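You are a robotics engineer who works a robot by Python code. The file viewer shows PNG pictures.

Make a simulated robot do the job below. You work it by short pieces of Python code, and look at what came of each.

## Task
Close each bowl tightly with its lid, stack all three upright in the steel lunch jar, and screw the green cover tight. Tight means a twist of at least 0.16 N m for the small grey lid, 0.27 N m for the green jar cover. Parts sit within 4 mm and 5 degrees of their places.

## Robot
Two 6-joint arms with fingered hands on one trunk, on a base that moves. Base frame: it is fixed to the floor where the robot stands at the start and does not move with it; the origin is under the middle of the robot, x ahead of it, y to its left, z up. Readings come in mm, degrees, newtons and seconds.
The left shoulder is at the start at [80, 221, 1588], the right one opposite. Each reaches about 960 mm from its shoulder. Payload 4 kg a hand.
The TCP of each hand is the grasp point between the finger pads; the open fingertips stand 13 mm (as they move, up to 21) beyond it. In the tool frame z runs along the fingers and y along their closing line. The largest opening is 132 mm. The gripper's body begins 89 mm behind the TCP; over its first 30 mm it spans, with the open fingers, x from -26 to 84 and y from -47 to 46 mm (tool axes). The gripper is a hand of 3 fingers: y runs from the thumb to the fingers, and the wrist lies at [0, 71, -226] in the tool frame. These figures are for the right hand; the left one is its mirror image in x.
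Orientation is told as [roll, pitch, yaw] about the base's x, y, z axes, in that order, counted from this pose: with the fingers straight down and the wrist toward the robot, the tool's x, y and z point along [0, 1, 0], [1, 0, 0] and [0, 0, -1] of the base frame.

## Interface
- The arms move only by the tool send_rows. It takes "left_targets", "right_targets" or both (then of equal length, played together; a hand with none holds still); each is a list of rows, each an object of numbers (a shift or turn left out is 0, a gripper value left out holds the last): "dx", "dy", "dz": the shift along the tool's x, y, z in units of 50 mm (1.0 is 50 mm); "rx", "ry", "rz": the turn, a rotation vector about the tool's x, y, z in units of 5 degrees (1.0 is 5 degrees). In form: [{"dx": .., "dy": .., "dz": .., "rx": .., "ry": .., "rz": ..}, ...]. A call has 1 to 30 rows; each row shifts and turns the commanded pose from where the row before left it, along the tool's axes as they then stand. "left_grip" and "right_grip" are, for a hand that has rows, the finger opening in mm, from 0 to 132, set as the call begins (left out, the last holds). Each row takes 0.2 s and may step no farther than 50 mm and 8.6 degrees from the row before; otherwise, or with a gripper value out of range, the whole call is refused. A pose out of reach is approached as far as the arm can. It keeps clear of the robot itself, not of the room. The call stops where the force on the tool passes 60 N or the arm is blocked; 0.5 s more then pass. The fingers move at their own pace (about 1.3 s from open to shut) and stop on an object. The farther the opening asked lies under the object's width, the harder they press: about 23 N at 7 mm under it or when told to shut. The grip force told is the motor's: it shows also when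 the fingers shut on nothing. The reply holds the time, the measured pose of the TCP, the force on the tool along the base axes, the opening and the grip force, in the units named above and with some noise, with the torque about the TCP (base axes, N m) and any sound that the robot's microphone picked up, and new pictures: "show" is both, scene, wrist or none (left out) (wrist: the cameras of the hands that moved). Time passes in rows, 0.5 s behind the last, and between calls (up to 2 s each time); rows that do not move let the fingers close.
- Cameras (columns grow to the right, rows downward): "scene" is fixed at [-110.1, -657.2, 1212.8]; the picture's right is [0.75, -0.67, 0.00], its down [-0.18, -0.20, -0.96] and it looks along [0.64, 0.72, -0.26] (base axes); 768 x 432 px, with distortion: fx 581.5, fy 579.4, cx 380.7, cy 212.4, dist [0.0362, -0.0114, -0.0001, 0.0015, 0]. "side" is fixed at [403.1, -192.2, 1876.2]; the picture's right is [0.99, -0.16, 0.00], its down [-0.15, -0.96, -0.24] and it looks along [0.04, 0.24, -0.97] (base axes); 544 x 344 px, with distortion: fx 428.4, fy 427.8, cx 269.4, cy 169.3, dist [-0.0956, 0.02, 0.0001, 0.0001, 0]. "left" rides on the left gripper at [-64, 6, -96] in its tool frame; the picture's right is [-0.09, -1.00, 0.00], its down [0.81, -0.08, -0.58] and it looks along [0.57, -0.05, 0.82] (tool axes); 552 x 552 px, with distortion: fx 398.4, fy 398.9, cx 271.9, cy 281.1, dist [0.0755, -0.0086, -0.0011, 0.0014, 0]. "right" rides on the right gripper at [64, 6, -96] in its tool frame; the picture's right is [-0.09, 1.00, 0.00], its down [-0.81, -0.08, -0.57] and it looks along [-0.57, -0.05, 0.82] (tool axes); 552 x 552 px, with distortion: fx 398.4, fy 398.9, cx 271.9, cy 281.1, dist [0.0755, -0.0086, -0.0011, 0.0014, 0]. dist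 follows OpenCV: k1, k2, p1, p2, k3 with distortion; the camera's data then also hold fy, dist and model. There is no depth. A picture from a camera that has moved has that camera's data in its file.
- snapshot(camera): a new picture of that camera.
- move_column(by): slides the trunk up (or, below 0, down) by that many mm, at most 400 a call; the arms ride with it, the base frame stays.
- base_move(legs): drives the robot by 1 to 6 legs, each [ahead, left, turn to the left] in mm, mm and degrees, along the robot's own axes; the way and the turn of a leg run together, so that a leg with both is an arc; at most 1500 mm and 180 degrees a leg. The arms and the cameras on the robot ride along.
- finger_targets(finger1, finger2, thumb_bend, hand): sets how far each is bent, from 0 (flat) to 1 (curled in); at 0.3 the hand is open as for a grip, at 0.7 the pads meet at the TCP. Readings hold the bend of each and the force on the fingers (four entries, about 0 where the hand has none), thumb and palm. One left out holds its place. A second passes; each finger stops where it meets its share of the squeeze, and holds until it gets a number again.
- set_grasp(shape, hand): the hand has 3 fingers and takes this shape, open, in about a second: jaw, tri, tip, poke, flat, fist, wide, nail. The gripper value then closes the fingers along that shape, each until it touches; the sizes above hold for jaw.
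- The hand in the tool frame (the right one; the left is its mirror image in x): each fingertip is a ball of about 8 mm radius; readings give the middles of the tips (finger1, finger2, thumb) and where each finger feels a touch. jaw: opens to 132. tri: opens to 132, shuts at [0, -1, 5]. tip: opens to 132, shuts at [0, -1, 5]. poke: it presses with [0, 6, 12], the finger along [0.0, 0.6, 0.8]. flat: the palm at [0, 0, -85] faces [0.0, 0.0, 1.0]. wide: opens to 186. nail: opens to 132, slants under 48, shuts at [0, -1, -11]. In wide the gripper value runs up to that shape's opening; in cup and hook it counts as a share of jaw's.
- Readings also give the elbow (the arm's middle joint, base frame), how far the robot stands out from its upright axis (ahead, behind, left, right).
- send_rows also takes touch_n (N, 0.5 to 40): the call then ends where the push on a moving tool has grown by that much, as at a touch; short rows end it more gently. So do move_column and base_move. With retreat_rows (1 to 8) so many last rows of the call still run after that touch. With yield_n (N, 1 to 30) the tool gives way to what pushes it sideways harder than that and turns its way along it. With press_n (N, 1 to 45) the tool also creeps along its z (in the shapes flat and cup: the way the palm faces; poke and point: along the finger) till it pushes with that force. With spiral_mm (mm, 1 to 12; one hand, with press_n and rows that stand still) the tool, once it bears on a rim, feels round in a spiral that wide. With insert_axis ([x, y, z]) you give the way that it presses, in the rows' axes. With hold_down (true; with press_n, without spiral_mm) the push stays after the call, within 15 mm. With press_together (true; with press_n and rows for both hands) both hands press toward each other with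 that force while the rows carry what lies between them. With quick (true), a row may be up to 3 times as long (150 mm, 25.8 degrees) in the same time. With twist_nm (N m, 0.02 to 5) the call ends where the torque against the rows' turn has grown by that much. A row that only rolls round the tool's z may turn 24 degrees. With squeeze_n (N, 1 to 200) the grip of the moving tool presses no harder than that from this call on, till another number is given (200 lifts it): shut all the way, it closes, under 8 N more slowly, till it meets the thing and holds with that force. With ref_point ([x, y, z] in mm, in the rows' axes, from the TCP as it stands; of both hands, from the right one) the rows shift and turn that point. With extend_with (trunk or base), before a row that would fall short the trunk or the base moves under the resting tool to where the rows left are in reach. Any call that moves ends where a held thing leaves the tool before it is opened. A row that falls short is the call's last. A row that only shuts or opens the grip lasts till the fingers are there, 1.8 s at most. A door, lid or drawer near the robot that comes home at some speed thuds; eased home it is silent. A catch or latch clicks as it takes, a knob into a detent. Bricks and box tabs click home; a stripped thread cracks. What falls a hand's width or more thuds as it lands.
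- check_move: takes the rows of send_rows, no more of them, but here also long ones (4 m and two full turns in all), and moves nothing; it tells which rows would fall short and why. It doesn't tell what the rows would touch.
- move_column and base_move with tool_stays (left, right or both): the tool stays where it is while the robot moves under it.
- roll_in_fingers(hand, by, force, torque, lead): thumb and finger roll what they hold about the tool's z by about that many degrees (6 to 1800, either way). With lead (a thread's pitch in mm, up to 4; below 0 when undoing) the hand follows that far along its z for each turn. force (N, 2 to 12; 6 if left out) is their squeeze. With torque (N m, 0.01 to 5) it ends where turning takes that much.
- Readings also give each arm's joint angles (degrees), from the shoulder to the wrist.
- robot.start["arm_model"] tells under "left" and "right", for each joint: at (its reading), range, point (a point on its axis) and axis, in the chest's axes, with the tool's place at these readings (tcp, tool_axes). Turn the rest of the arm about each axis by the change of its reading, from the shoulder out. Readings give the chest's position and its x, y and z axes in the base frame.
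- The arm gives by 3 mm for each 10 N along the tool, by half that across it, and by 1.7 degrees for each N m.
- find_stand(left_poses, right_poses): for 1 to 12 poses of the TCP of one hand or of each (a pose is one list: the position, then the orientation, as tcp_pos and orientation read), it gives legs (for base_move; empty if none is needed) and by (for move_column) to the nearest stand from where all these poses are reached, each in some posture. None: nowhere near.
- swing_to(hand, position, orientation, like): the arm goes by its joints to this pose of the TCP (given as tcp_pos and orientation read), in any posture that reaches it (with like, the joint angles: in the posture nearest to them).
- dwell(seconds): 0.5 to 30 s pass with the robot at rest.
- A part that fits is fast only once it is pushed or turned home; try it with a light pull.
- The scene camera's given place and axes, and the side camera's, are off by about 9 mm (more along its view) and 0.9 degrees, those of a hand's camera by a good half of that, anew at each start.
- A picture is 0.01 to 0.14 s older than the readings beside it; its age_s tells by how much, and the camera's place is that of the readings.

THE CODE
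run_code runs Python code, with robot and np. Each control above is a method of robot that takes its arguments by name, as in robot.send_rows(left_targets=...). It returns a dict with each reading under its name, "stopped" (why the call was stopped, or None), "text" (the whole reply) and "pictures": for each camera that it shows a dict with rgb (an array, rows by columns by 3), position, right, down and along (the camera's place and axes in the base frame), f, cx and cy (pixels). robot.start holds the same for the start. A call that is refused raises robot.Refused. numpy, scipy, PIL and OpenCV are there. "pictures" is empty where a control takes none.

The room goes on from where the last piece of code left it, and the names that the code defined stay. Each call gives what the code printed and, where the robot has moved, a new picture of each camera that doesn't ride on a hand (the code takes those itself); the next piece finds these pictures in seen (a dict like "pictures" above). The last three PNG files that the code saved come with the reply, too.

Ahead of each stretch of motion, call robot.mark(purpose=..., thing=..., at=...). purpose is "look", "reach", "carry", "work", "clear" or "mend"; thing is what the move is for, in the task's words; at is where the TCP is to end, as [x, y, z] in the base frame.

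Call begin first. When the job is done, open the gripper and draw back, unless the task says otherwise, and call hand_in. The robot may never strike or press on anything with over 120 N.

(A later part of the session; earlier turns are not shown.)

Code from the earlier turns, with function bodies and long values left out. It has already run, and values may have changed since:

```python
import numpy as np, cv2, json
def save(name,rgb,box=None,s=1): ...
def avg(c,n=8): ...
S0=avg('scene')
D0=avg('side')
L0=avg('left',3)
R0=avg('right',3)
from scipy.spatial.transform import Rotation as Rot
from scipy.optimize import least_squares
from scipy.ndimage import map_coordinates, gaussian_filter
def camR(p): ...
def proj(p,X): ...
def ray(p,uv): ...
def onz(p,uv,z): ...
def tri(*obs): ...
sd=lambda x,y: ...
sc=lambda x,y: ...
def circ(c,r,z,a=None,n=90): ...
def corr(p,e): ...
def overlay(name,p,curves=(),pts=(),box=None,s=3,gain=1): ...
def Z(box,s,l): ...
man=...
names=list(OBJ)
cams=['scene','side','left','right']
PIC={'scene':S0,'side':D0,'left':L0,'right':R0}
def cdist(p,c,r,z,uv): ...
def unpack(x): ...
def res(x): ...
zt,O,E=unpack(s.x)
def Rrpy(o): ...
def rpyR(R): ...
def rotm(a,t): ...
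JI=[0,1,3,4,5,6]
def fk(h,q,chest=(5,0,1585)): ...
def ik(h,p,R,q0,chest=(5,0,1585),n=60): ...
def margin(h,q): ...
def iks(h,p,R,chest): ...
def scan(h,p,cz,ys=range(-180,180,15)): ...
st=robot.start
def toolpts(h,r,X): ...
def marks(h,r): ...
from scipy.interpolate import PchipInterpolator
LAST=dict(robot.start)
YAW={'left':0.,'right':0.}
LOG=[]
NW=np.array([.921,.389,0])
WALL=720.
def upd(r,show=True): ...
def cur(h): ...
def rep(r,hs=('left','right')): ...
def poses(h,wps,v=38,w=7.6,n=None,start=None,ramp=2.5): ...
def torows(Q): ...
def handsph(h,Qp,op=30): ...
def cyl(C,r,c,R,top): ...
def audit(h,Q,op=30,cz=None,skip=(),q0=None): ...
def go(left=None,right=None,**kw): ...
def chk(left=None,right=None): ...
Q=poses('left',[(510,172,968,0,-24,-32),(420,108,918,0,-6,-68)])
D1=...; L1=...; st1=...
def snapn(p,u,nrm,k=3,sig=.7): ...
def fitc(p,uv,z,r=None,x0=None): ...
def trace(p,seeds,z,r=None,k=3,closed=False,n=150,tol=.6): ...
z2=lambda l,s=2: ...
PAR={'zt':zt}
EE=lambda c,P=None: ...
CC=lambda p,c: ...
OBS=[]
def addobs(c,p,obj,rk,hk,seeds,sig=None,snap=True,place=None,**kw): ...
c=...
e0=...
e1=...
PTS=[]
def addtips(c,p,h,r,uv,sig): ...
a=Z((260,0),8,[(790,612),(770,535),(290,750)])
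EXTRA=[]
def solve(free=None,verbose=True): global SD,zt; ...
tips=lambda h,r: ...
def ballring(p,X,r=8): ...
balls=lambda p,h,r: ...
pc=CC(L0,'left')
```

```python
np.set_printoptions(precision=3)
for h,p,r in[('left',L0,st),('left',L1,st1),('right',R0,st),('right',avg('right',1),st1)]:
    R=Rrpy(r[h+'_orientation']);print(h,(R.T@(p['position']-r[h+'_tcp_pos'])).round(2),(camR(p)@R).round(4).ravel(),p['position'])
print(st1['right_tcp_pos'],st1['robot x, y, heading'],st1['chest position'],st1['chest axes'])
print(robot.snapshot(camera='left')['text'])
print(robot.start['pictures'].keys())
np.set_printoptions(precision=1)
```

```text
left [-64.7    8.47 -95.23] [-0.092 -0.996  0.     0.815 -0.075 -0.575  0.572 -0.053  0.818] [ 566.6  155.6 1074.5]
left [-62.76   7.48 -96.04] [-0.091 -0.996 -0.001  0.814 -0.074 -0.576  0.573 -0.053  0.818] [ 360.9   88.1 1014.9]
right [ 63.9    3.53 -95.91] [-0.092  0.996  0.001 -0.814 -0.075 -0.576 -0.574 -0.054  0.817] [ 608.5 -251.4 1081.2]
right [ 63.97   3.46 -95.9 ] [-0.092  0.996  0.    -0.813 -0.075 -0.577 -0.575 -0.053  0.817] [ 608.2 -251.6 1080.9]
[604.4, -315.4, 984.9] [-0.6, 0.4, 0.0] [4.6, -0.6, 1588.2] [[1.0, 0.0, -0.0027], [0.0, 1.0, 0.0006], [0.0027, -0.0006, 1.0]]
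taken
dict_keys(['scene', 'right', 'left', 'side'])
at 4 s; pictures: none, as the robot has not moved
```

```python
def mount(h):
    s=1 if h=='right' else -1
    al=np.array([-.5736*s,-.0533,.8174]);al/=np.linalg.norm(al);rt=np.array([-.0921,.9957*s,0]);rt-=al*(rt@al);rt/=np.linalg.norm(rt)
    return np.array([64.*s,6,-96]),np.array([rt,np.cross(al,rt),al])
def ptool(p,h):
    t,M=mount(h);R=camR(p).T@M;return np.array(p['position'])-R@t,R
def intool(p,h):
    q=dict(p);t,M=mount(h);q['position']=t;q['right'],q['down'],q['along']=M;return q
def nomtips(h,op):
    s=1 if h=='right' else -1;return np.array([[12*s,op/2+8,5],[-12*s,op/2+8,5],[0,-op/2-9,4.]])
BALL=[]
def addball(h,p,op,i,seeds):
    q=intool(p,h);X=nomtips(h,op)[i];uv=np.array(seeds);c=proj(CC(q,h),X)[0]
    n=uv-c;n/=np.linalg.norm(n,axis=1)[:,None];e,ok=snapn(p,uv,n,2.5);e=e[ok];BALL.append((h,q,X,e));return e
def ballres(P):
    out=[]
    for h,q,X,e in BALL:
        qc=corr(q,EE(h,P));d=X-qc['position'];D=np.linalg.norm(d);out.append((np.arccos(ray(qc,e)@d/D)*D-P['ball']))
    return out
PAR['ball']=8.
b1=[addball('left',L1,22,0,z2([(432,358),(465,368),(485,392),(489,420),(478,448),(455,468)])),addball('left',L1,22,1,z2([(445,510),(470,530),(479,560),(470,590),(452,607)])),addball('left',L1,22,2,z2([(705,459),(675,468),(650,490),(640,520),(647,548)]))]
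b0=[addball('left',L0,132,0,z2([(12,312),(38,332),(55,358),(58,388),(48,415)])),addball('left',L0,132,1,z2([(30,472),(58,471),(85,487),(98,515),(94,545)])),addball('left',L0,132,2,z2([(1085,499),(1050,507),(1025,528),(1014,558),(1019,588)]))]
b2=[addball('right',R0,132,0,z2([(762,318),(768,297),(788,281),(818,273),(845,279)],1.6)),addball('right',R0,132,1,z2([(741,440),(739,420),(748,401),(768,390)],1.6)),addball('right',R0,132,2,z2([(22,402),(48,395),(78,400),(99,417),(106,440),(103,462)],1.6))]
PTS.clear()
def addtips2(c,p,h,ph,op,uv,sig):
    t,R=ptool(ph,h)
    for X,u in zip(t+nomtips(h,op)@R.T,uv): PTS.append((c,p,X,np.array(u),sig))
addtips2('scene',S0,'right',R0,132,Z((540,10),5,[(445,1040),(527,1055),(205,1158)]),1.2)
addtips2('scene',S0,'left',L0,132,Z((290,20),6,[(583,792),(537,787),(260,1055)]),1.2)
addtips2('side',D0,'left',L0,132,Z((260,0),8,[(790,612),(770,535),(290,750)]),1.2)
import inspect
def solve(free=None,verbose=True):
    global zt,SD
    pk=[]
    for c,p,*_ in OBS:
        if c in('left','right') and 'key' not in p:
            p['key']='~%d'%len([k for k in PAR if k.startswith('~') and k.endswith('_0')])
            for i in range(6): PAR[p['key']+'_%d'%i]=0.
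    keys=[k for k in PAR if k!='0'] if free is None else free;P0=dict(PAR)
    def f(x,parts=False):
        P=dict(PAR);P.update(zip(keys,x));out=[];cache={}
        def cp(c,p):
            if id(p) not in cache: cache[id(p)]=corr(p,EE(c,P)+(EE(p['key']+'_',P) if 'key' in p else 0))
            return cache[id(p)]
        for c,p,o,rk,hk,uv,sg in OBS: out.append(cd2(cp(c,p),(P[o+'.x'],P[o+'.y']),P[rk],P['zt']+P[hk],p,uv)/(1 if parts else sg))
        for c,p,X,u,sg in PTS: out.append((proj(cp(c,p),X)[0]-u)/(1 if parts else sg))
        if parts: return out
        out+=[b/.5 for b in ballres(P)];out.append([(P['ball']-8)/.4])
        for c in cams:
            s=(5,5,12,.6,.6,.6) if c in('scene','side') else (3,3,5,.4,.4,.4);out.append(EE(c,P)/s)
        out.append([P[k]/(.7 if k[-1] in '012' else .08) for k in P if k[0]=='~'])
        out.append([(P['lidB.h']-P['lidA.h'])/.3,(P['lidT.h']-P['lidA.h'])/1.]+[g(P) for g in EXTRA])
        out.append([(P[k]-P0[k])/50 for k in keys]);return np.concatenate(out)
    s=least_squares(f,[PAR[k] for k in keys],loss='soft_l1',f_scale=1.5,max_nfev=15);PAR.update(zip(keys,s.x))
    zt=PAR['zt'];SD=dict(zip(keys,np.sqrt(np.diag(np.linalg.inv(s.jac.T@s.jac)))))
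    for n in names: O[n]=np.array([PAR[n+'.'+k] for k in 'xyrh'])
    if verbose:
        print('cost',round(s.cost,1),'zt %.1f±%.1f'%(zt,SD.get('zt',0)),'ball %.2f'%PAR['ball'])
        for n in sorted({k.split('.')[0] for k in keys if '.' in k}): print(' ',n,' '.join('%s=%.1f±%.1f'%(k.split('.')[1],PAR[k],SD[k]) for k in keys if k.startswith(n+'.') and SD[k]<30))
        for c in cams: print(' ',c,np.round(EE(c),2).tolist(),np.round([SD.get(c+str(i),0) for i in range(6)],2).tolist())
        rr=f(s.x,True);print('  rms',[(o[1]['key'],o[3],round(float(np.sqrt((x**2).mean())),2)) for o,x in zip(OBS,rr) if o[0] in('left','right')]);print('  ball',[round(float(np.abs(b).max()),1) for b in ballres(PAR)])
        print('  pics',{k[:-2]:np.round(EE(k[:-1]),1).tolist()[:3] for k in PAR if k[0]=='~' and k.endswith('_0')})
NC={}
def cd2(pc,c,r,z,p,uv):
    # distance in px of edge points from the projected circle (first order)
    if id(uv) not in NC: NC[id(uv)]=(uv,ray(p,uv)@camR(p).T)
    n=NC[id(uv)][1];n=n/n[:,2:];R=np.array([pc['right'],pc['down'],pc['along']]);d=n@R;o=pc['position'];t=(z-o[2])/d[:,2]
    X=o[:2]+d[:,:2]*t[:,None]-np.array(c);rho=np.linalg.norm(X,axis=1);e=X/rho[:,None]
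    g=np.stack([(e*(t[:,None]*(R[i,:2]-d[:,:2]*(R[i,2]/d[:,2])[:,None]))).sum(1) for i in(0,1)],1)
    return (rho-r)/np.linalg.norm(g,axis=1)*p['f']
def CP(p,c): return corr(p,EE(c)+(EE(p['key']+'_') if 'key' in p else 0))
solve()
def balls2(p,h,op):
    q=CC(intool(p,h),h);return q,[ballring(q,X,PAR['ball']) for X in nomtips(h,op)]
q,b=balls2(L0,'left',132);overlay('a2.png',q,b,b0,s=1.5)
q,b=balls2(R0,'right',132);overlay('a3.png',q,b,b2,s=1.5)
save('a1.png',L1['rgb'],box=(250,30,400,250),s=5)
A=onz(CP(L1,'left'),z2([(637,124),(673,126),(596,357),(626,359)]),zt+PAR['lidA.h']);print(A,A.mean(0),np.linalg.norm(A[0]-A[1]),np.linalg.norm(A[2]-A[3]));d=A[2:].mean(0)-A[:2].mean(0);print(np.linalg.norm(d),np.degrees(np.arctan2(d[1],d[0])))
```

```text
cost 71.4 zt 805.7±0.9 ball 8.30
  blue x=500.4±0.9 y=-208.5±0.8 r=56.0±0.4 h=39.0±0.9
  green x=352.9±1.2 y=280.1±1.8 r=70.8±0.7 h=18.8±1.4
  jar x=504.6±0.8 y=-30.0±0.7 r=66.2±0.6 h=133.4±1.0 rb=68.7±0.7
  lidA x=408.3±0.6 y=108.4±0.6 r=60.0±0.3 h=11.2±0.8 ri=52.6±0.3
  lidB x=659.5±1.4 y=48.1±1.3 r=56.2±0.8 h=11.2±0.8
  lidT x=673.0±1.5 y=-140.2±1.1 r=52.2±0.6 h=11.1±1.0
  orange x=521.2±0.8 y=364.1±1.4 r=51.7±0.3 h=34.6±1.1
  yellow x=579.5±0.7 y=220.5±0.7 r=59.9±0.2 h=26.2±0.3 ri=56.6±0.2
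  scene [-4.58, 2.68, -21.62, 0.07, 0.02, -0.92] [3.28, 2.35, 2.35, 0.12, 0.17, 0.13]
  side [2.52, -2.34, -1.29, -0.51, -0.31, -0.18] [4.19, 4.29, 2.66, 0.23, 0.23, 0.17]
  left [-1.43, 2.73, 6.1, -0.2, 0.13, 0.66] [0.38, 0.34, 0.47, 0.14, 0.15, 0.12]
  right [2.24, 3.58, -12.26, -0.16, -0.28, 0.02] [1.12, 0.86, 0.53, 0.35, 0.37, 0.17]
  rms [('~0', 'yellow.r', 0.09), ('~0', 'yellow.ri', 0.11), ('~0', 'orange.r', 0.11), ('~1', 'lidA.r', 0.24), ('~1', 'lidA.ri', 0.13), ('~1', 'yellow.r', 0.18), ('~1', 'yellow.r', 0.79), ('~1', 'jar.rb', 0.18), ('~2', 'blue.r', 0.15)]
  ball [1.0, 0.5, 0.9, 0.3, 0.6, 0.6, 0.7, 0.4, 1.1]
  pics {'~0': [0.4, 0.0, -0.0], '~1': [-0.2, 0.0, -0.4], '~2': [0.5, -0.6, -0.1]}
[[386.1  96.4 817. ]
 [382.9 103.2 817. ]
 [433.5 113.7 817. ]
 [430.2 120.5 817. ]] [408.2 108.4 817. ] 7.54438457989197 7.495988369119364
50.39021406218933 20.07676791150788
at 4 s; pictures: a2.png, a3.png, a1.png
```

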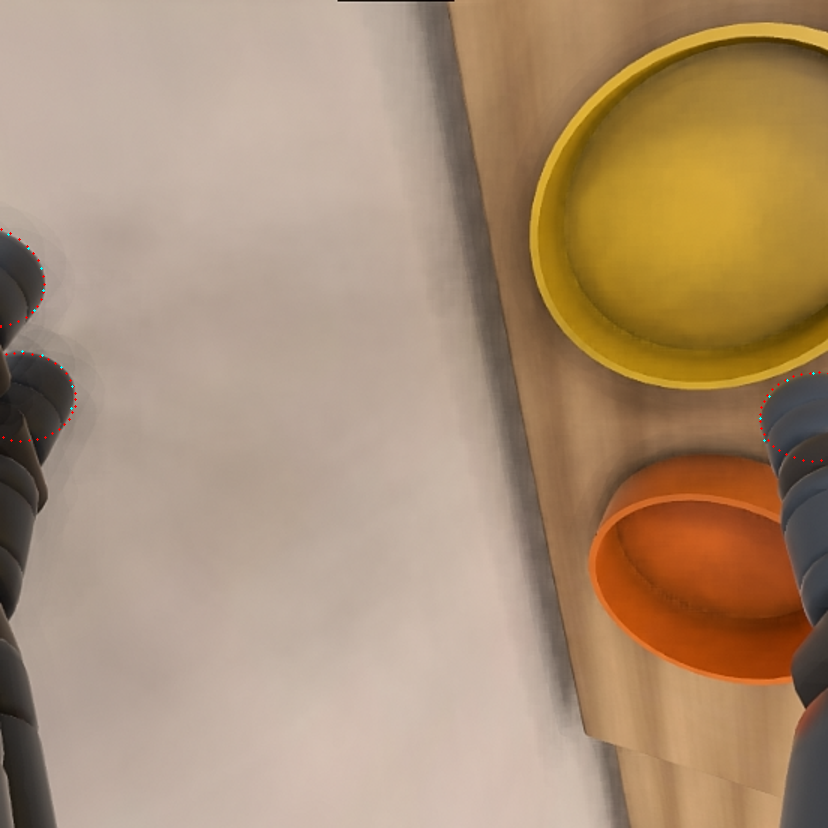

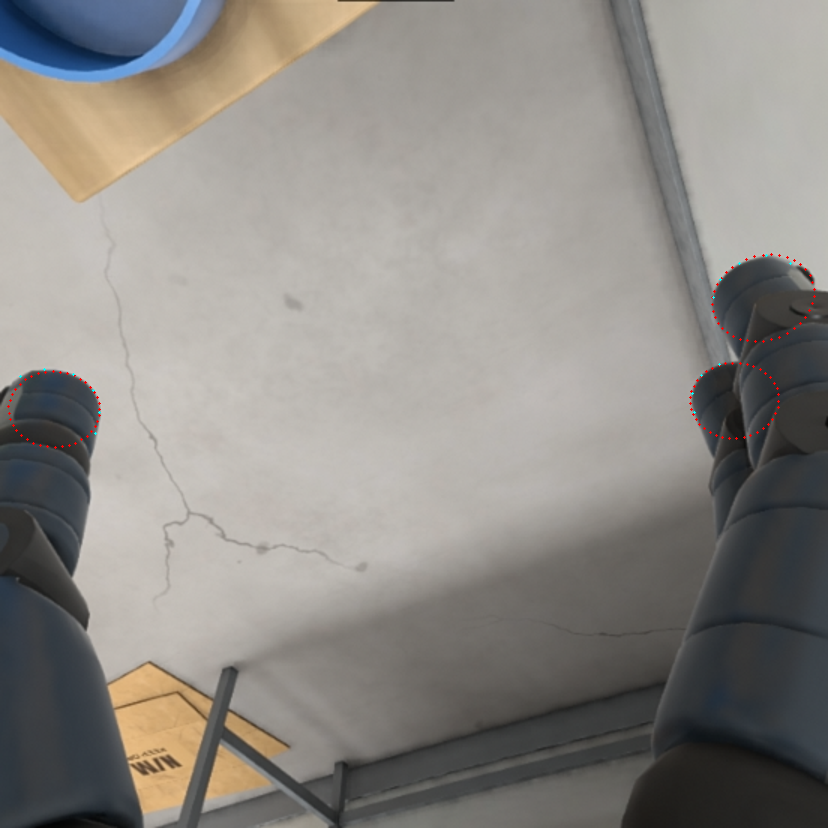

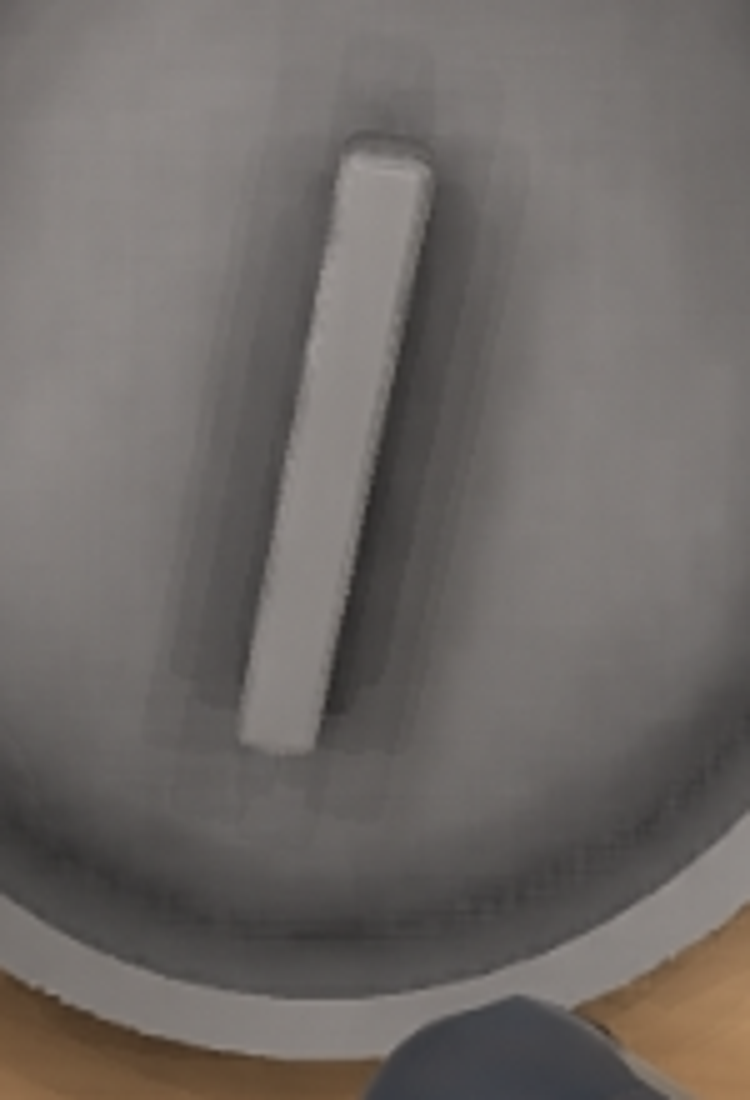

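```python
Q=poses('left',[(409,109.3,875,0,-1,-69.6),(406.6,109.3,838,0,0,-69.9)],v=25)
audit('left',Q,op=22,skip=('lidA',))
r=go(left=Q);rep(r,['left'])
L2=avg('left',3);save('a1.png',L2['rgb'],s=2)
print(ptool(L2,'left')[0]-r['left_tcp_pos'])
pc=CC(L2,'left');overlay('a2.png',pc,[circ(O['lidA'],PAR['lidA.r'],zt+PAR['lidA.h']),circ(O['lidA'],PAR['lidA.ri'],zt+PAR['lidA.h']),circ(O['yellow'],PAR['yellow.r'],zt+PAR['yellow.h'])],s=2)
```

```text
left 5 rows; margins [4, 5, 6, 9, 12, 14] q end [ -27.    7.   63.  -26. -100.  -41.]
   clear {'table': 19, 'jar': 51}
t 5.0 stopped: None | chest z 1588.2
  left [406.8, 106.1, 839.0] [0.0, -0.1, -69.7] F [0.3, -0.4, -0.2] T [-0.01, 0.02, -0.01] open 23.4 grip 0.1 ff [0.1, 0.1, 0.0, 0.1, 0.1, 0.1]
     tips [[-12.0, 18.5, 4.7], [12.1, 19.5, 5.1], [0.1, -19.8, 4.0]] q [-27.2, 6.9, 0.0, 62.8, -26.2, -100.1, -40.1]
  extra {"left joints allow a turn about the tool's z of": [120.0, -220.0]}
[0.2 1.7 0.7]
at 5 s; pictures: scene, side, a1.png, a2.png
```

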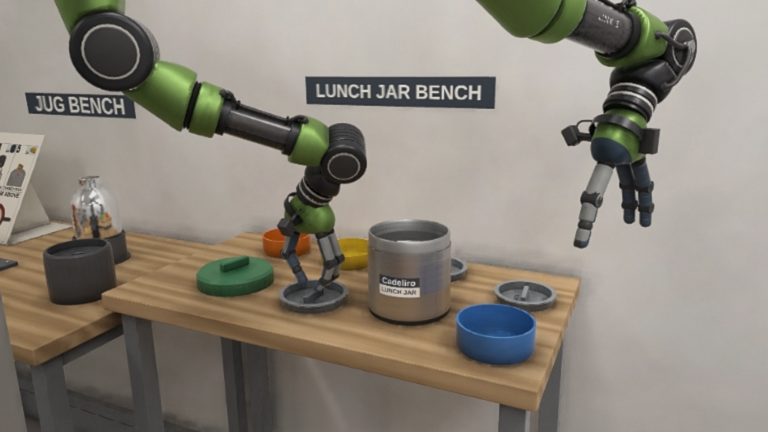

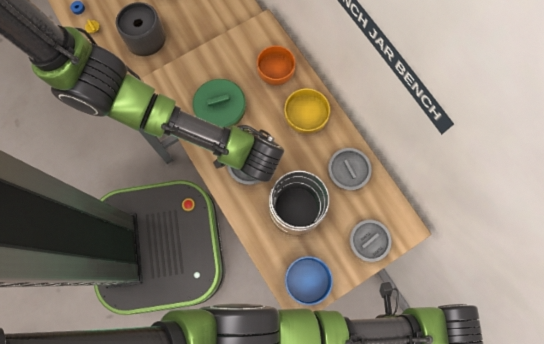

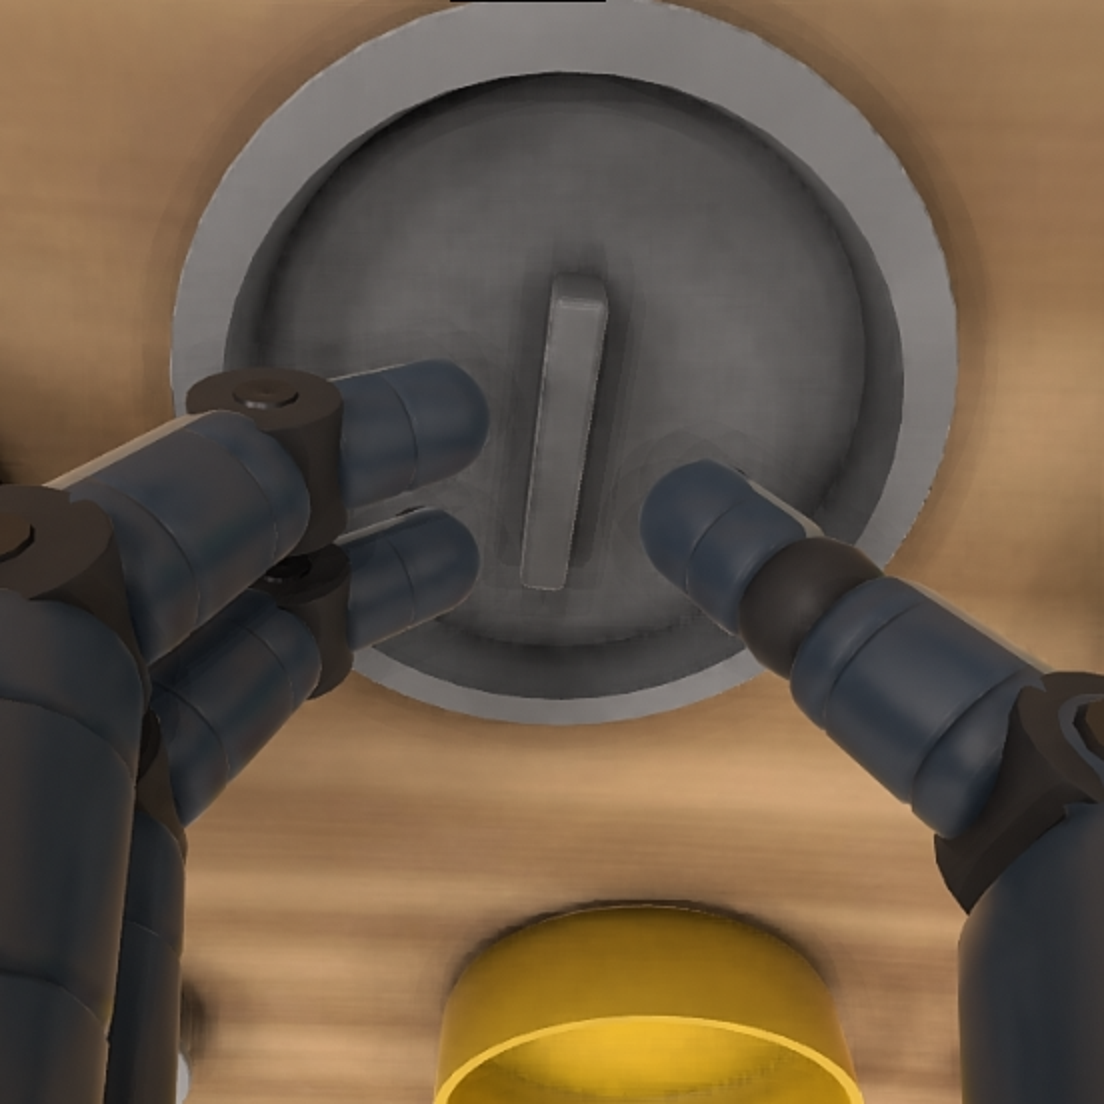

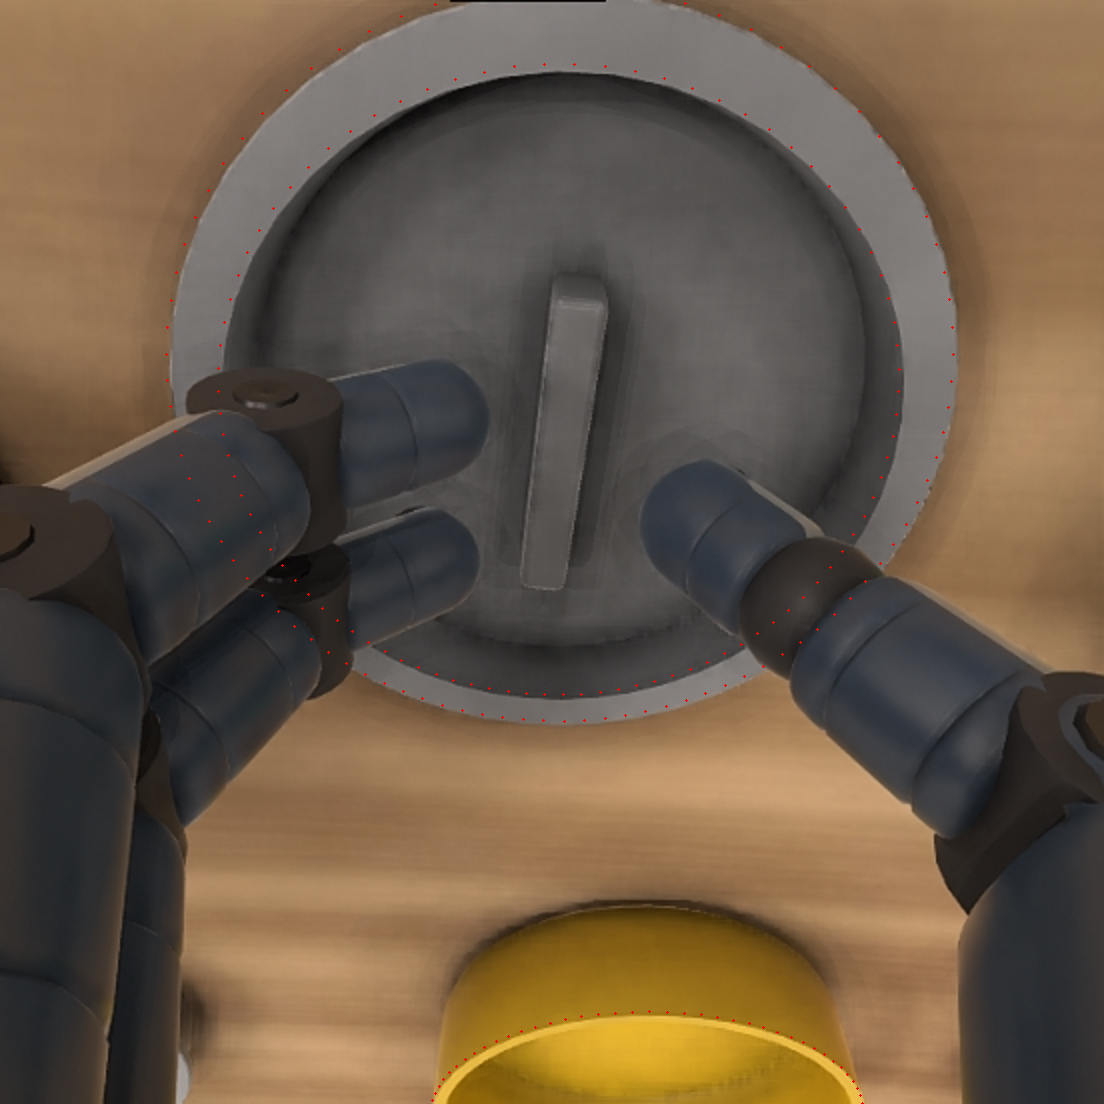

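```python
e=[addobs('left',L2,'lidA','r','h',[z2([(172,400),(195,235),(290,100),(420,15)]),z2([(710,14),(850,105),(957,330),(893,560)]),z2([(362,680),(560,724),(750,682)])]),
addobs('left',L2,'lidA','ri','h',[z2([(225,355),(300,185),(565,71),(800,168),(903,380),(862,530)]),z2([(380,655),(560,698),(735,650)])]),
addobs('left',L2,'yellow','r','h',z2([(440,1094),(520,1038),(640,1016),(770,1037),(855,1092)]),k=1.5)]
OBS[:]=[o for o in OBS if not(o[1] is L1 and o[4]=='0' and o[2]=='yellow')]
PAR['yellow.rb']=59.
e.append(addobs('left',L2,'yellow','rb','0',z2([(480,960),(550,920),(640,906),(730,917),(800,962)]),k=1.5))
solve()
def relc(p,h,uv,r,z0):
    """centre and normal of a circle of known radius, in the tool frame"""
    q=CC(intool(p,h),h);d=ray(q,uv);o=q['position']
    def f(x):
        n=np.array([x[3],x[4],1.]);n/=np.linalg.norm(n);t=((x[:3]-o)@n)/(d@n);X=o+d*t[:,None]
        return np.r_[(np.linalg.norm(X-x[:3],axis=1)-r)*130/t,x[3:]*1]
    s=least_squares(f,[0,0,z0,0,0],loss='soft_l1',f_scale=.1);return s.x[:3],np.degrees(s.x[3:]),np.sqrt((s.fun**2).mean())
np.set_printoptions(precision=2)
print(relc(L2,'left',e[0],PAR['lidA.r'],20),relc(L2,'left',e[1],PAR['lidA.ri'],20))
pc=CP(L2,'left');A=onz(pc,z2([(554,300),(606,303),(521,586),(565,589)]),zt+PAR['lidA.h']);print(A.mean(0));d=A[2:].mean(0)-A[:2].mean(0);print(np.linalg.norm(d),np.degrees(np.arctan2(d[1],d[0])))
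for hh in(8,10,12,14):
    X=onz(pc,z2([(580,272),(565,645),(863,350)]),zt+PAR['lidA.h']-hh);print(hh,np.linalg.norm(X[:,:2]-O['lidA'][:2],axis=1))
```

```text
cost 74.0 zt 804.7±0.8 ball 8.29
  blue x=500.6±0.9 y=-208.3±0.8 r=56.0±0.4 h=39.7±0.9
  green x=352.9±1.2 y=281.0±1.7 r=70.7±0.7 h=19.3±1.3
  jar x=504.7±0.7 y=-29.6±0.6 r=66.2±0.6 h=134.2±1.0 rb=68.2±0.7
  lidA x=408.6±0.5 y=108.8±0.5 r=59.8±0.2 h=13.1±0.5 ri=52.4±0.2
  lidB x=659.2±1.3 y=48.1±1.3 r=56.2±0.8 h=13.0±0.6
  lidT x=672.9±1.4 y=-140.1±1.1 r=52.3±0.6 h=12.6±1.0
  orange x=520.4±0.8 y=364.2±1.3 r=51.8±0.3 h=36.5±1.1
  yellow x=578.9±0.7 y=220.3±0.6 r=59.7±0.2 h=28.6±0.4 ri=56.4±0.2 rb=57.9±0.6
  scene [-4.68, 4.17, -22.26, -0.02, 0.03, -0.87] [3.25, 2.5, 2.21, 0.13, 0.17, 0.13]
  side [3.24, -2.26, -1.39, -0.53, -0.26, -0.15] [4.3, 4.28, 2.63, 0.23, 0.23, 0.17]
  left [-1.53, 2.35, 6.01, -0.0, 0.09, 0.64] [0.33, 0.28, 0.47, 0.11, 0.13, 0.11]
  right [2.14, 3.69, -12.28, -0.21, -0.31, -0.01] [1.15, 0.88, 0.53, 0.36, 0.38, 0.17]
  rms [('~0', 'yellow.r', 0.11), ('~0', 'yellow.ri', 0.11), ('~0', 'orange.r', 0.1), ('~1', 'lidA.r', 0.26), ('~1', 'lidA.ri', 0.12), ('~1', 'yellow.r', 0.13), ('~1', 'jar.rb', 0.12), ('~2', 'blue.r', 0.15), ('~3', 'lidA.r', 0.31), ('~3', 'lidA.ri', 0.28), ('~3', 'yellow.r', 0.09), ('~3', 'yellow.rb', 0.53)]
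  ball [1.0, 0.5, 0.9, 0.2, 0.6, 0.6, 0.7, 0.4, 1.1]
  pics {'~0': [0.5, 0.1, -0.6], '~1': [-0.0, 0.3, -0.2], '~2': [0.6, -0.8, -0.1], '~3': [-0.2, -0.3, 0.2]}
(array([ 1.82, -0.56, 21.74]), array([ 0.12, -0.16]), np.float64(0.06360171379797973)) (array([ 1.94, -0.63, 21.5 ]), array([ 0.01, -0.11]), np.float64(0.044107008136845406))
[408.31 108.66 817.74]
50.76863376526842 20.019208891946956
8 [27.5  45.43 49.33]
10 [26.96 47.17 49.85]
12 [26.43 48.91 50.4 ]
14 [25.89 50.65 50.96]
at 5 s; pictures: none, as the robot has not moved
```

```python
def trow(dx=0,dy=0,dz=0,rx=0,ry=0,rz=0): return dict(dx=dx/50,dy=dy/50,dz=dz/50,rx=rx/5,ry=ry/5,rz=rz/5)
def rows(h,L,**kw):
    r=upd(robot.send_rows(**{h+'_targets':L},**kw));rep(r,[h]);YAW[h]=cur(h)[5];return r
r=rows('left',[trow(1,0,5,rz=.15),trow(.9,0,5,rz=.15),trow(0,0,5)]+[trow(0,0,2)]*5,touch_n=2.5)
print(r['text'][:300])
L3=avg('left',2);save('a1.png',L3['rgb'],s=2);print(ptool(L3,'left')[0])
```

```text
t 7.3 stopped: stopped in row 8 (left hand): the force on the tool changed by as much as was asked; the commanded pose now lies on the row's line, as far along as the tool got | chest z 1588.1
  left [409.2, 107.9, 816.0] [0.0, 0.0, -70.2] F [0.2, -0.7, 0.0] T [0.0, 0.0, -0.06] open 23.5 grip 0.0 ff [0.0, 0.1, 0.0, 0.1, 0.0, 0.0]
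     tips [[-12.0, 18.5, 4.7], [12.1, 19.5, 5.1], [0.1, -19.8, 4.0]] q [-26.8, 9.5, 0.0, 55.2, -26.3, -95.4, -38.6]
  extra {"left joints allow a turn about the tool's z of": [120.0, -220.0], 'stopped in row 8 (left hand)': "the force on the tool changed by as much as was asked; the commanded pose now lies on the row's line, as far along as the tool got"}
time_s: 7.3
left_tcp_pos: [409.2, 107.9, 816.0]
left_orientation: [0.0, 0.0, -70.2]
left_wrist_force: [0.2, -0.7, 0.0]
left_wrist_torque: [0.0, 0.0, -0.06]
left_opening: 23.5
left_grasp_force: 0.0
left_shape: jaw
left_bend: [0.64, 0.64, 0.63]
left_finger forces: [0.0, 0.1, 0.0, 0.1, 0.0, 0.0]
left_f
[410.16 109.23 817.66]
at 7 s; pictures: scene, side, a1.png
```

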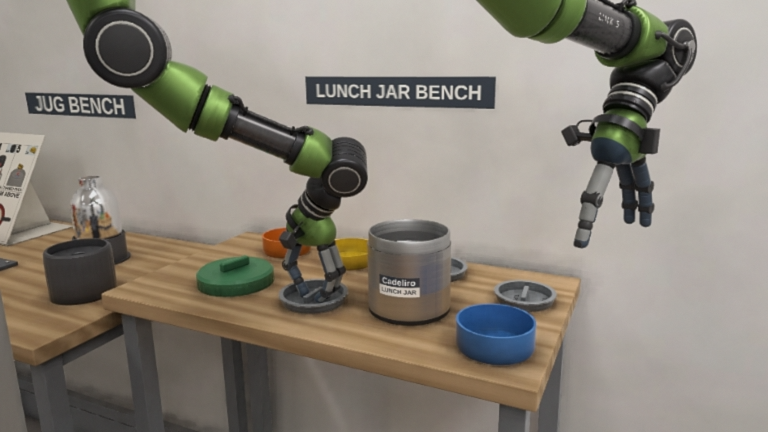

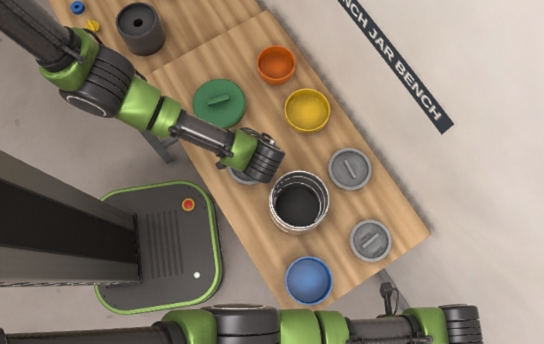

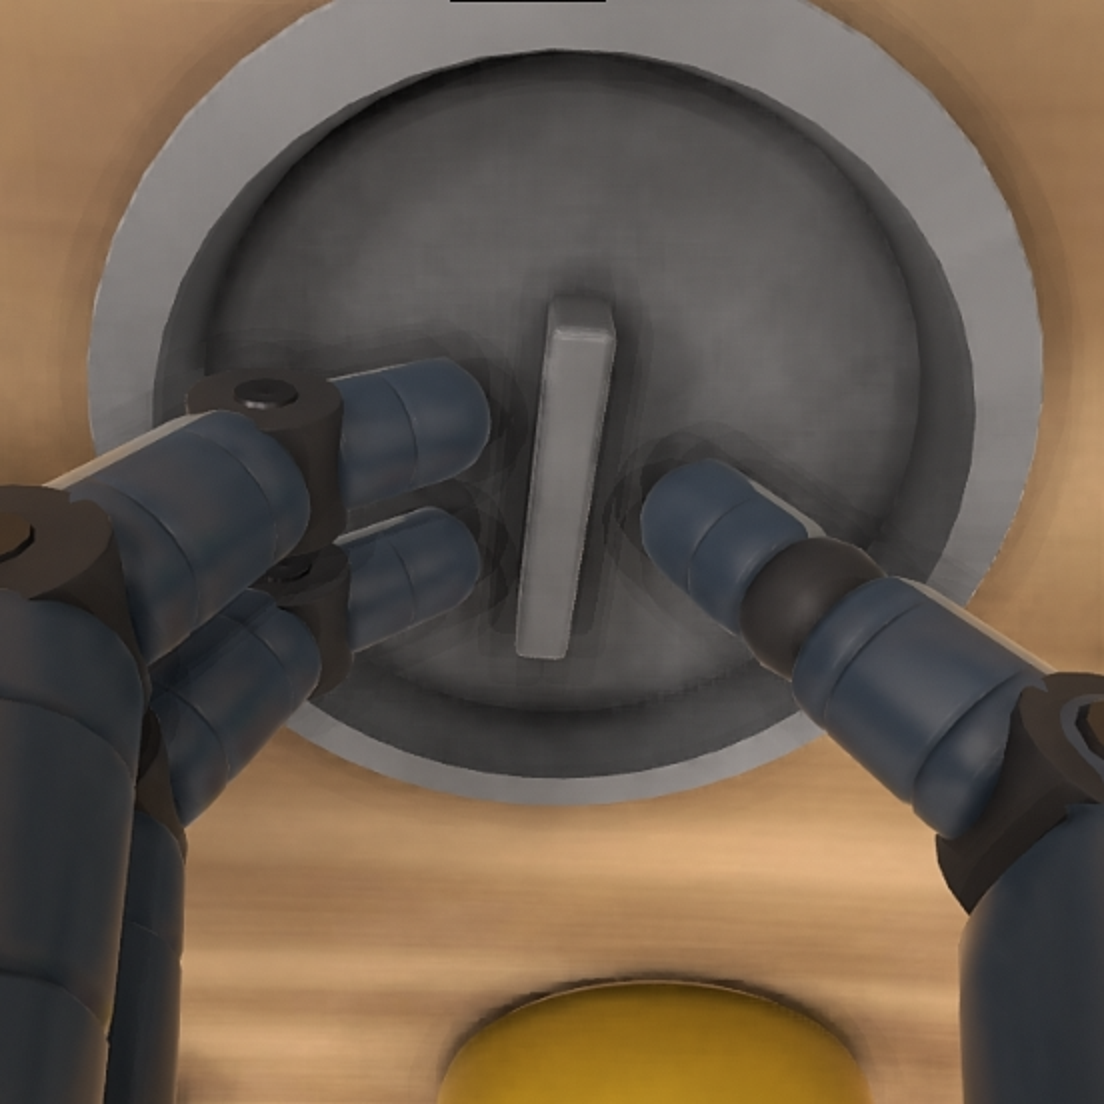

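```python
r=rows('left',[trow()],left_grip=0)
L4=avg('left',2);save('a1.png',L4['rgb'],s=2)
def autoedge(p,h,cen,r,nrm=(0,0,1.),k=4,n=160,op=8,mask=True,tol=.7):
    """edge points of a circle given in the tool frame, fingers masked"""
    q=CC(intool(p,h),h);cen=np.array(cen,float);N=np.array(nrm,float)
    for kk in(k,2,1.5):
        N/=np.linalg.norm(N);a=np.cross(N,[0,1.,0]);a/=np.linalg.norm(a);b=np.cross(N,a);t=np.linspace(0,2*np.pi,n,endpoint=False)[:,None]
        u=proj(q,cen+r*(a*np.cos(t)+b*np.sin(t)));tt=proj(q,cen+r*(a*np.cos(t+1e-4)+b*np.sin(t+1e-4)))-u;tt/=np.linalg.norm(tt,axis=1)[:,None]
        e,ok=snapn(p,u,np.c_[tt[:,1],-tt[:,0]],kk)
        if mask: ok&=~fmask(q,h,op,u)
        e=e[ok];cen,tl,rms=relc(p,h,e,r,cen[2]);N=np.r_[np.radians(tl),1]
    return cen,tl,rms,e
def fmask(q,h,op,u):
    s=1 if h=='right' else -1;yt=op/2+8;m=np.zeros(len(u),bool);d=ray(q,u)
    for x,sg in((12,1),(-12,1),(0,-1)):
        K=np.array([[x,sg*yt,5],[x,sg*(yt+17),-10],[x,sg*(yt/2+36),-42],[x,sg*30,-90]],float)
        for a,b,rr in zip(K[:-1],K[1:],(13,16,18)):
            for t in np.linspace(0,1,6):
                v=a+(b-a)*t-q['position'];m|=np.linalg.norm(np.cross(d,v),axis=1)<rr
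    return m
c,tl,rms,e=autoedge(L4,'left',(0,0,0),PAR['lidA.ri'],k=8);print(c,tl,rms)
c2,tl2,rms2,e2=autoedge(L4,'left',c,PAR['lidA.r']);print(c2,tl2,rms2)
overlay('a1.png',L4,[],[e,e2],s=2)
print(ptool(L4,'left')[0])
```

```text
t 8.7 stopped: None | chest z 1588.2
  left [409.0, 107.9, 816.0] [0.0, 0.0, -70.2] F [-0.4, 0.0, -0.5] T [-0.06, 0.01, 0.02] open 6.6 grip 23.4 ff [10.2, 10.2, 0.1, 0.0, 20.5, 0.0]
     tips [[-11.6, 9.7, 4.7], [12.3, 9.9, 4.9], [-0.2, -9.1, 3.6]] q [-26.8, 9.5, 0.0, 55.2, -26.3, -95.3, -38.6]
  extra {'left_mean force': [0.08, -0.04, 0.04], 'left_touch': [[-12.2, 4.5, 5.3], [12.0, 5.3, 4.7], [-0.8, -3.6, 2.6]], 'right_mean force': [-0.01, 0.04, 0.03], "left joints allow a turn about the tool's z of": [120.0, -220.0]}
[-1.2  -0.14 -1.72] [ 0.03 -0.93] 0.04996849956660247
[-1.32 -0.1  -1.51] [ 0.12 -0.99] 0.07463252831122154
[410.   109.16 817.67]
at 9 s; pictures: scene, side, a1.png
```

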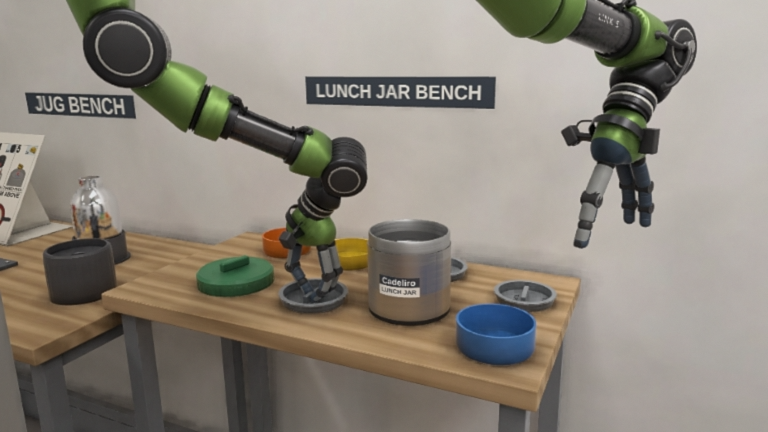

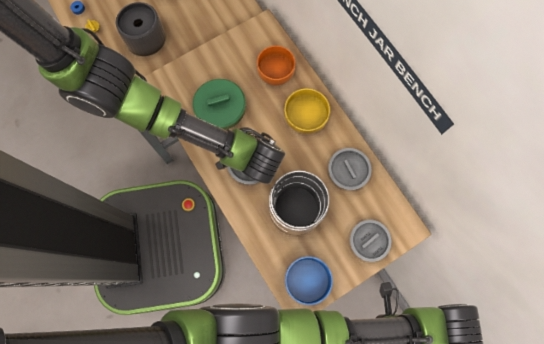

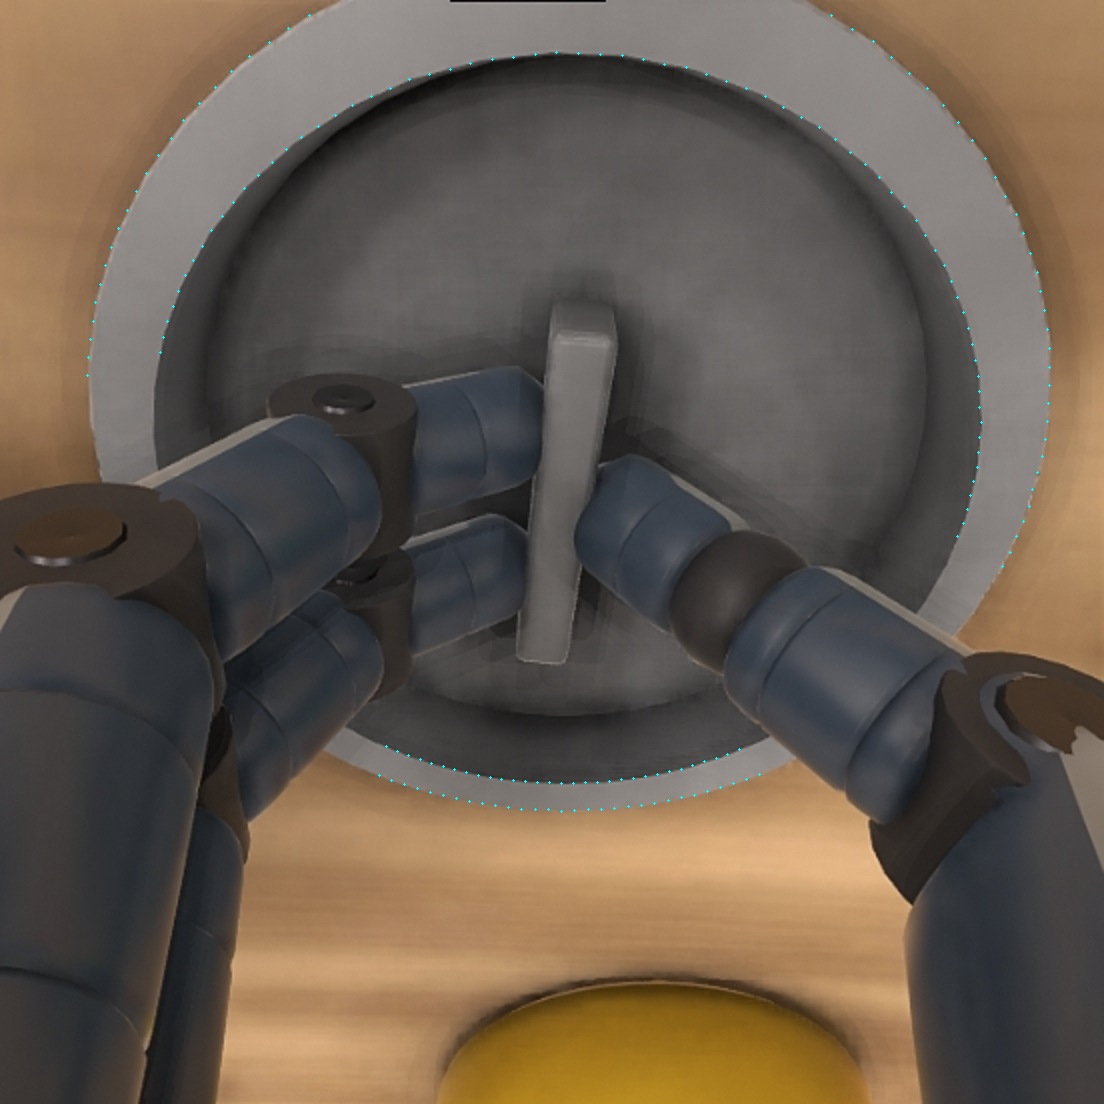

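```python
def tcp_for(c_tool,target,o):
    return np.array(target,float)-Rrpy(o)@np.array(c_tool,float)
o=(0,0,-105);T=tcp_for((-1.25,-.1,-1.6),(*O['yellow'][:2],zt+PAR['yellow.h']+24),o)
p0=cur('left')
Q=poses('left',[(p0[0]+6,p0[1]+4,850,0,0,-74),(490,162,878,0,0,-90),(T[0]-10,T[1]-6,874,0,0,-103),(*T,*o)],v=30)
audit('left',Q,op=8,skip=('lidA','yellow'));chk(left=Q)
robot.mark(purpose='carry',thing='large grey lid',at=[float(T[0]),float(T[1]),835.])
r=go(left=Q);rep(r,['left'])
L5=avg('left',2)
def held(p,h,n,c0=(0,0,-1.5),show='a1.png',op=8):
    c,tl,rms,e=autoedge(p,h,c0,PAR[n+'.ri'],k=8,op=op);c2,tl2,rms2,e2=autoedge(p,h,c,PAR[n+'.r'],nrm=np.r_[np.radians(tl),1],op=op)
    t,R=ptool(p,h);C=t+R@c;N=-R@np.r_[np.radians(tl),1]
    print('in hand',c,tl,round(rms,2),'|',c2,tl2,round(rms2,2));print('lid top centre',C,'tilt',np.degrees(N[:2]),'cam TCP',t)
    if show: overlay(show,p,[],[e,e2],s=2)
    return c,tl,C,N
c,tl,C,N=held(L5,'left','lidA');print(O['yellow'])
S5=avg('scene',6);D5=avg('side',6)
cv=[circ(O['yellow'],PAR['yellow.r'],zt+PAR['yellow.h']),circ(C,PAR['lidA.r'],C[2])]
overlay('a2.png',CC(S5,'scene'),cv,box=(300,200,390,280),s=10)
overlay('a3.png',CC(D5,'side'),cv,box=(270,70,350,150),s=10)
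```

```text
left 10 rows; margins [19, 17, 14, 16, 19, 23, 28, 33, 38, 44, 38] q end [ -8.  24.  41. -44. -67. -78.]
   clear {'wall': 56, 'table': -1, 'jar': 46}
every row is in reach
left fingertips at the last pose, as now bent (base frame): [[565.0, 215.0, 851.0], [588.0, 209.0, 851.0], [581.0, 230.0, 853.0]]
t 11.4 stopped: None | chest z 1587.2
  left [580.0, 221.7, 856.2] [-0.3, -0.1, -104.9] F [0.4, -0.5, -0.4] T [0.01, -0.01, -0.03] open 6.7 grip 22.9 ff [10.4, 10.4, 0.0, 0.0, 22.7, 0.0]
     tips [[-11.9, 10.3, 4.3], [13.2, 10.0, 3.7], [-0.2, -9.1, 3.6]] q [-7.9, 24.2, 0.0, 41.2, -43.8, -67.0, -78.5]
  extra {'left_touch': [[-11.6, 4.1, 4.4], [11.9, 4.8, 4.5], [0.4, -3.4, 4.1]], "left joints allow a turn about the tool's z of": [70.0, -20.0]}
in hand [-1.15  0.14 -1.74] [ 0.04 -2.64] 0.05 | [-1.14  0.2  -1.5 ] [ 0.07 -2.79] 0.12
lid top centre [579.92 221.43 858.12] tilt [-0.41 -2.48] cam TCP [581.06 221.26 856.37]
[578.9  220.29  59.71  28.57]
at 11 s; pictures: scene, side, a1.png, a2.png, a3.png
```

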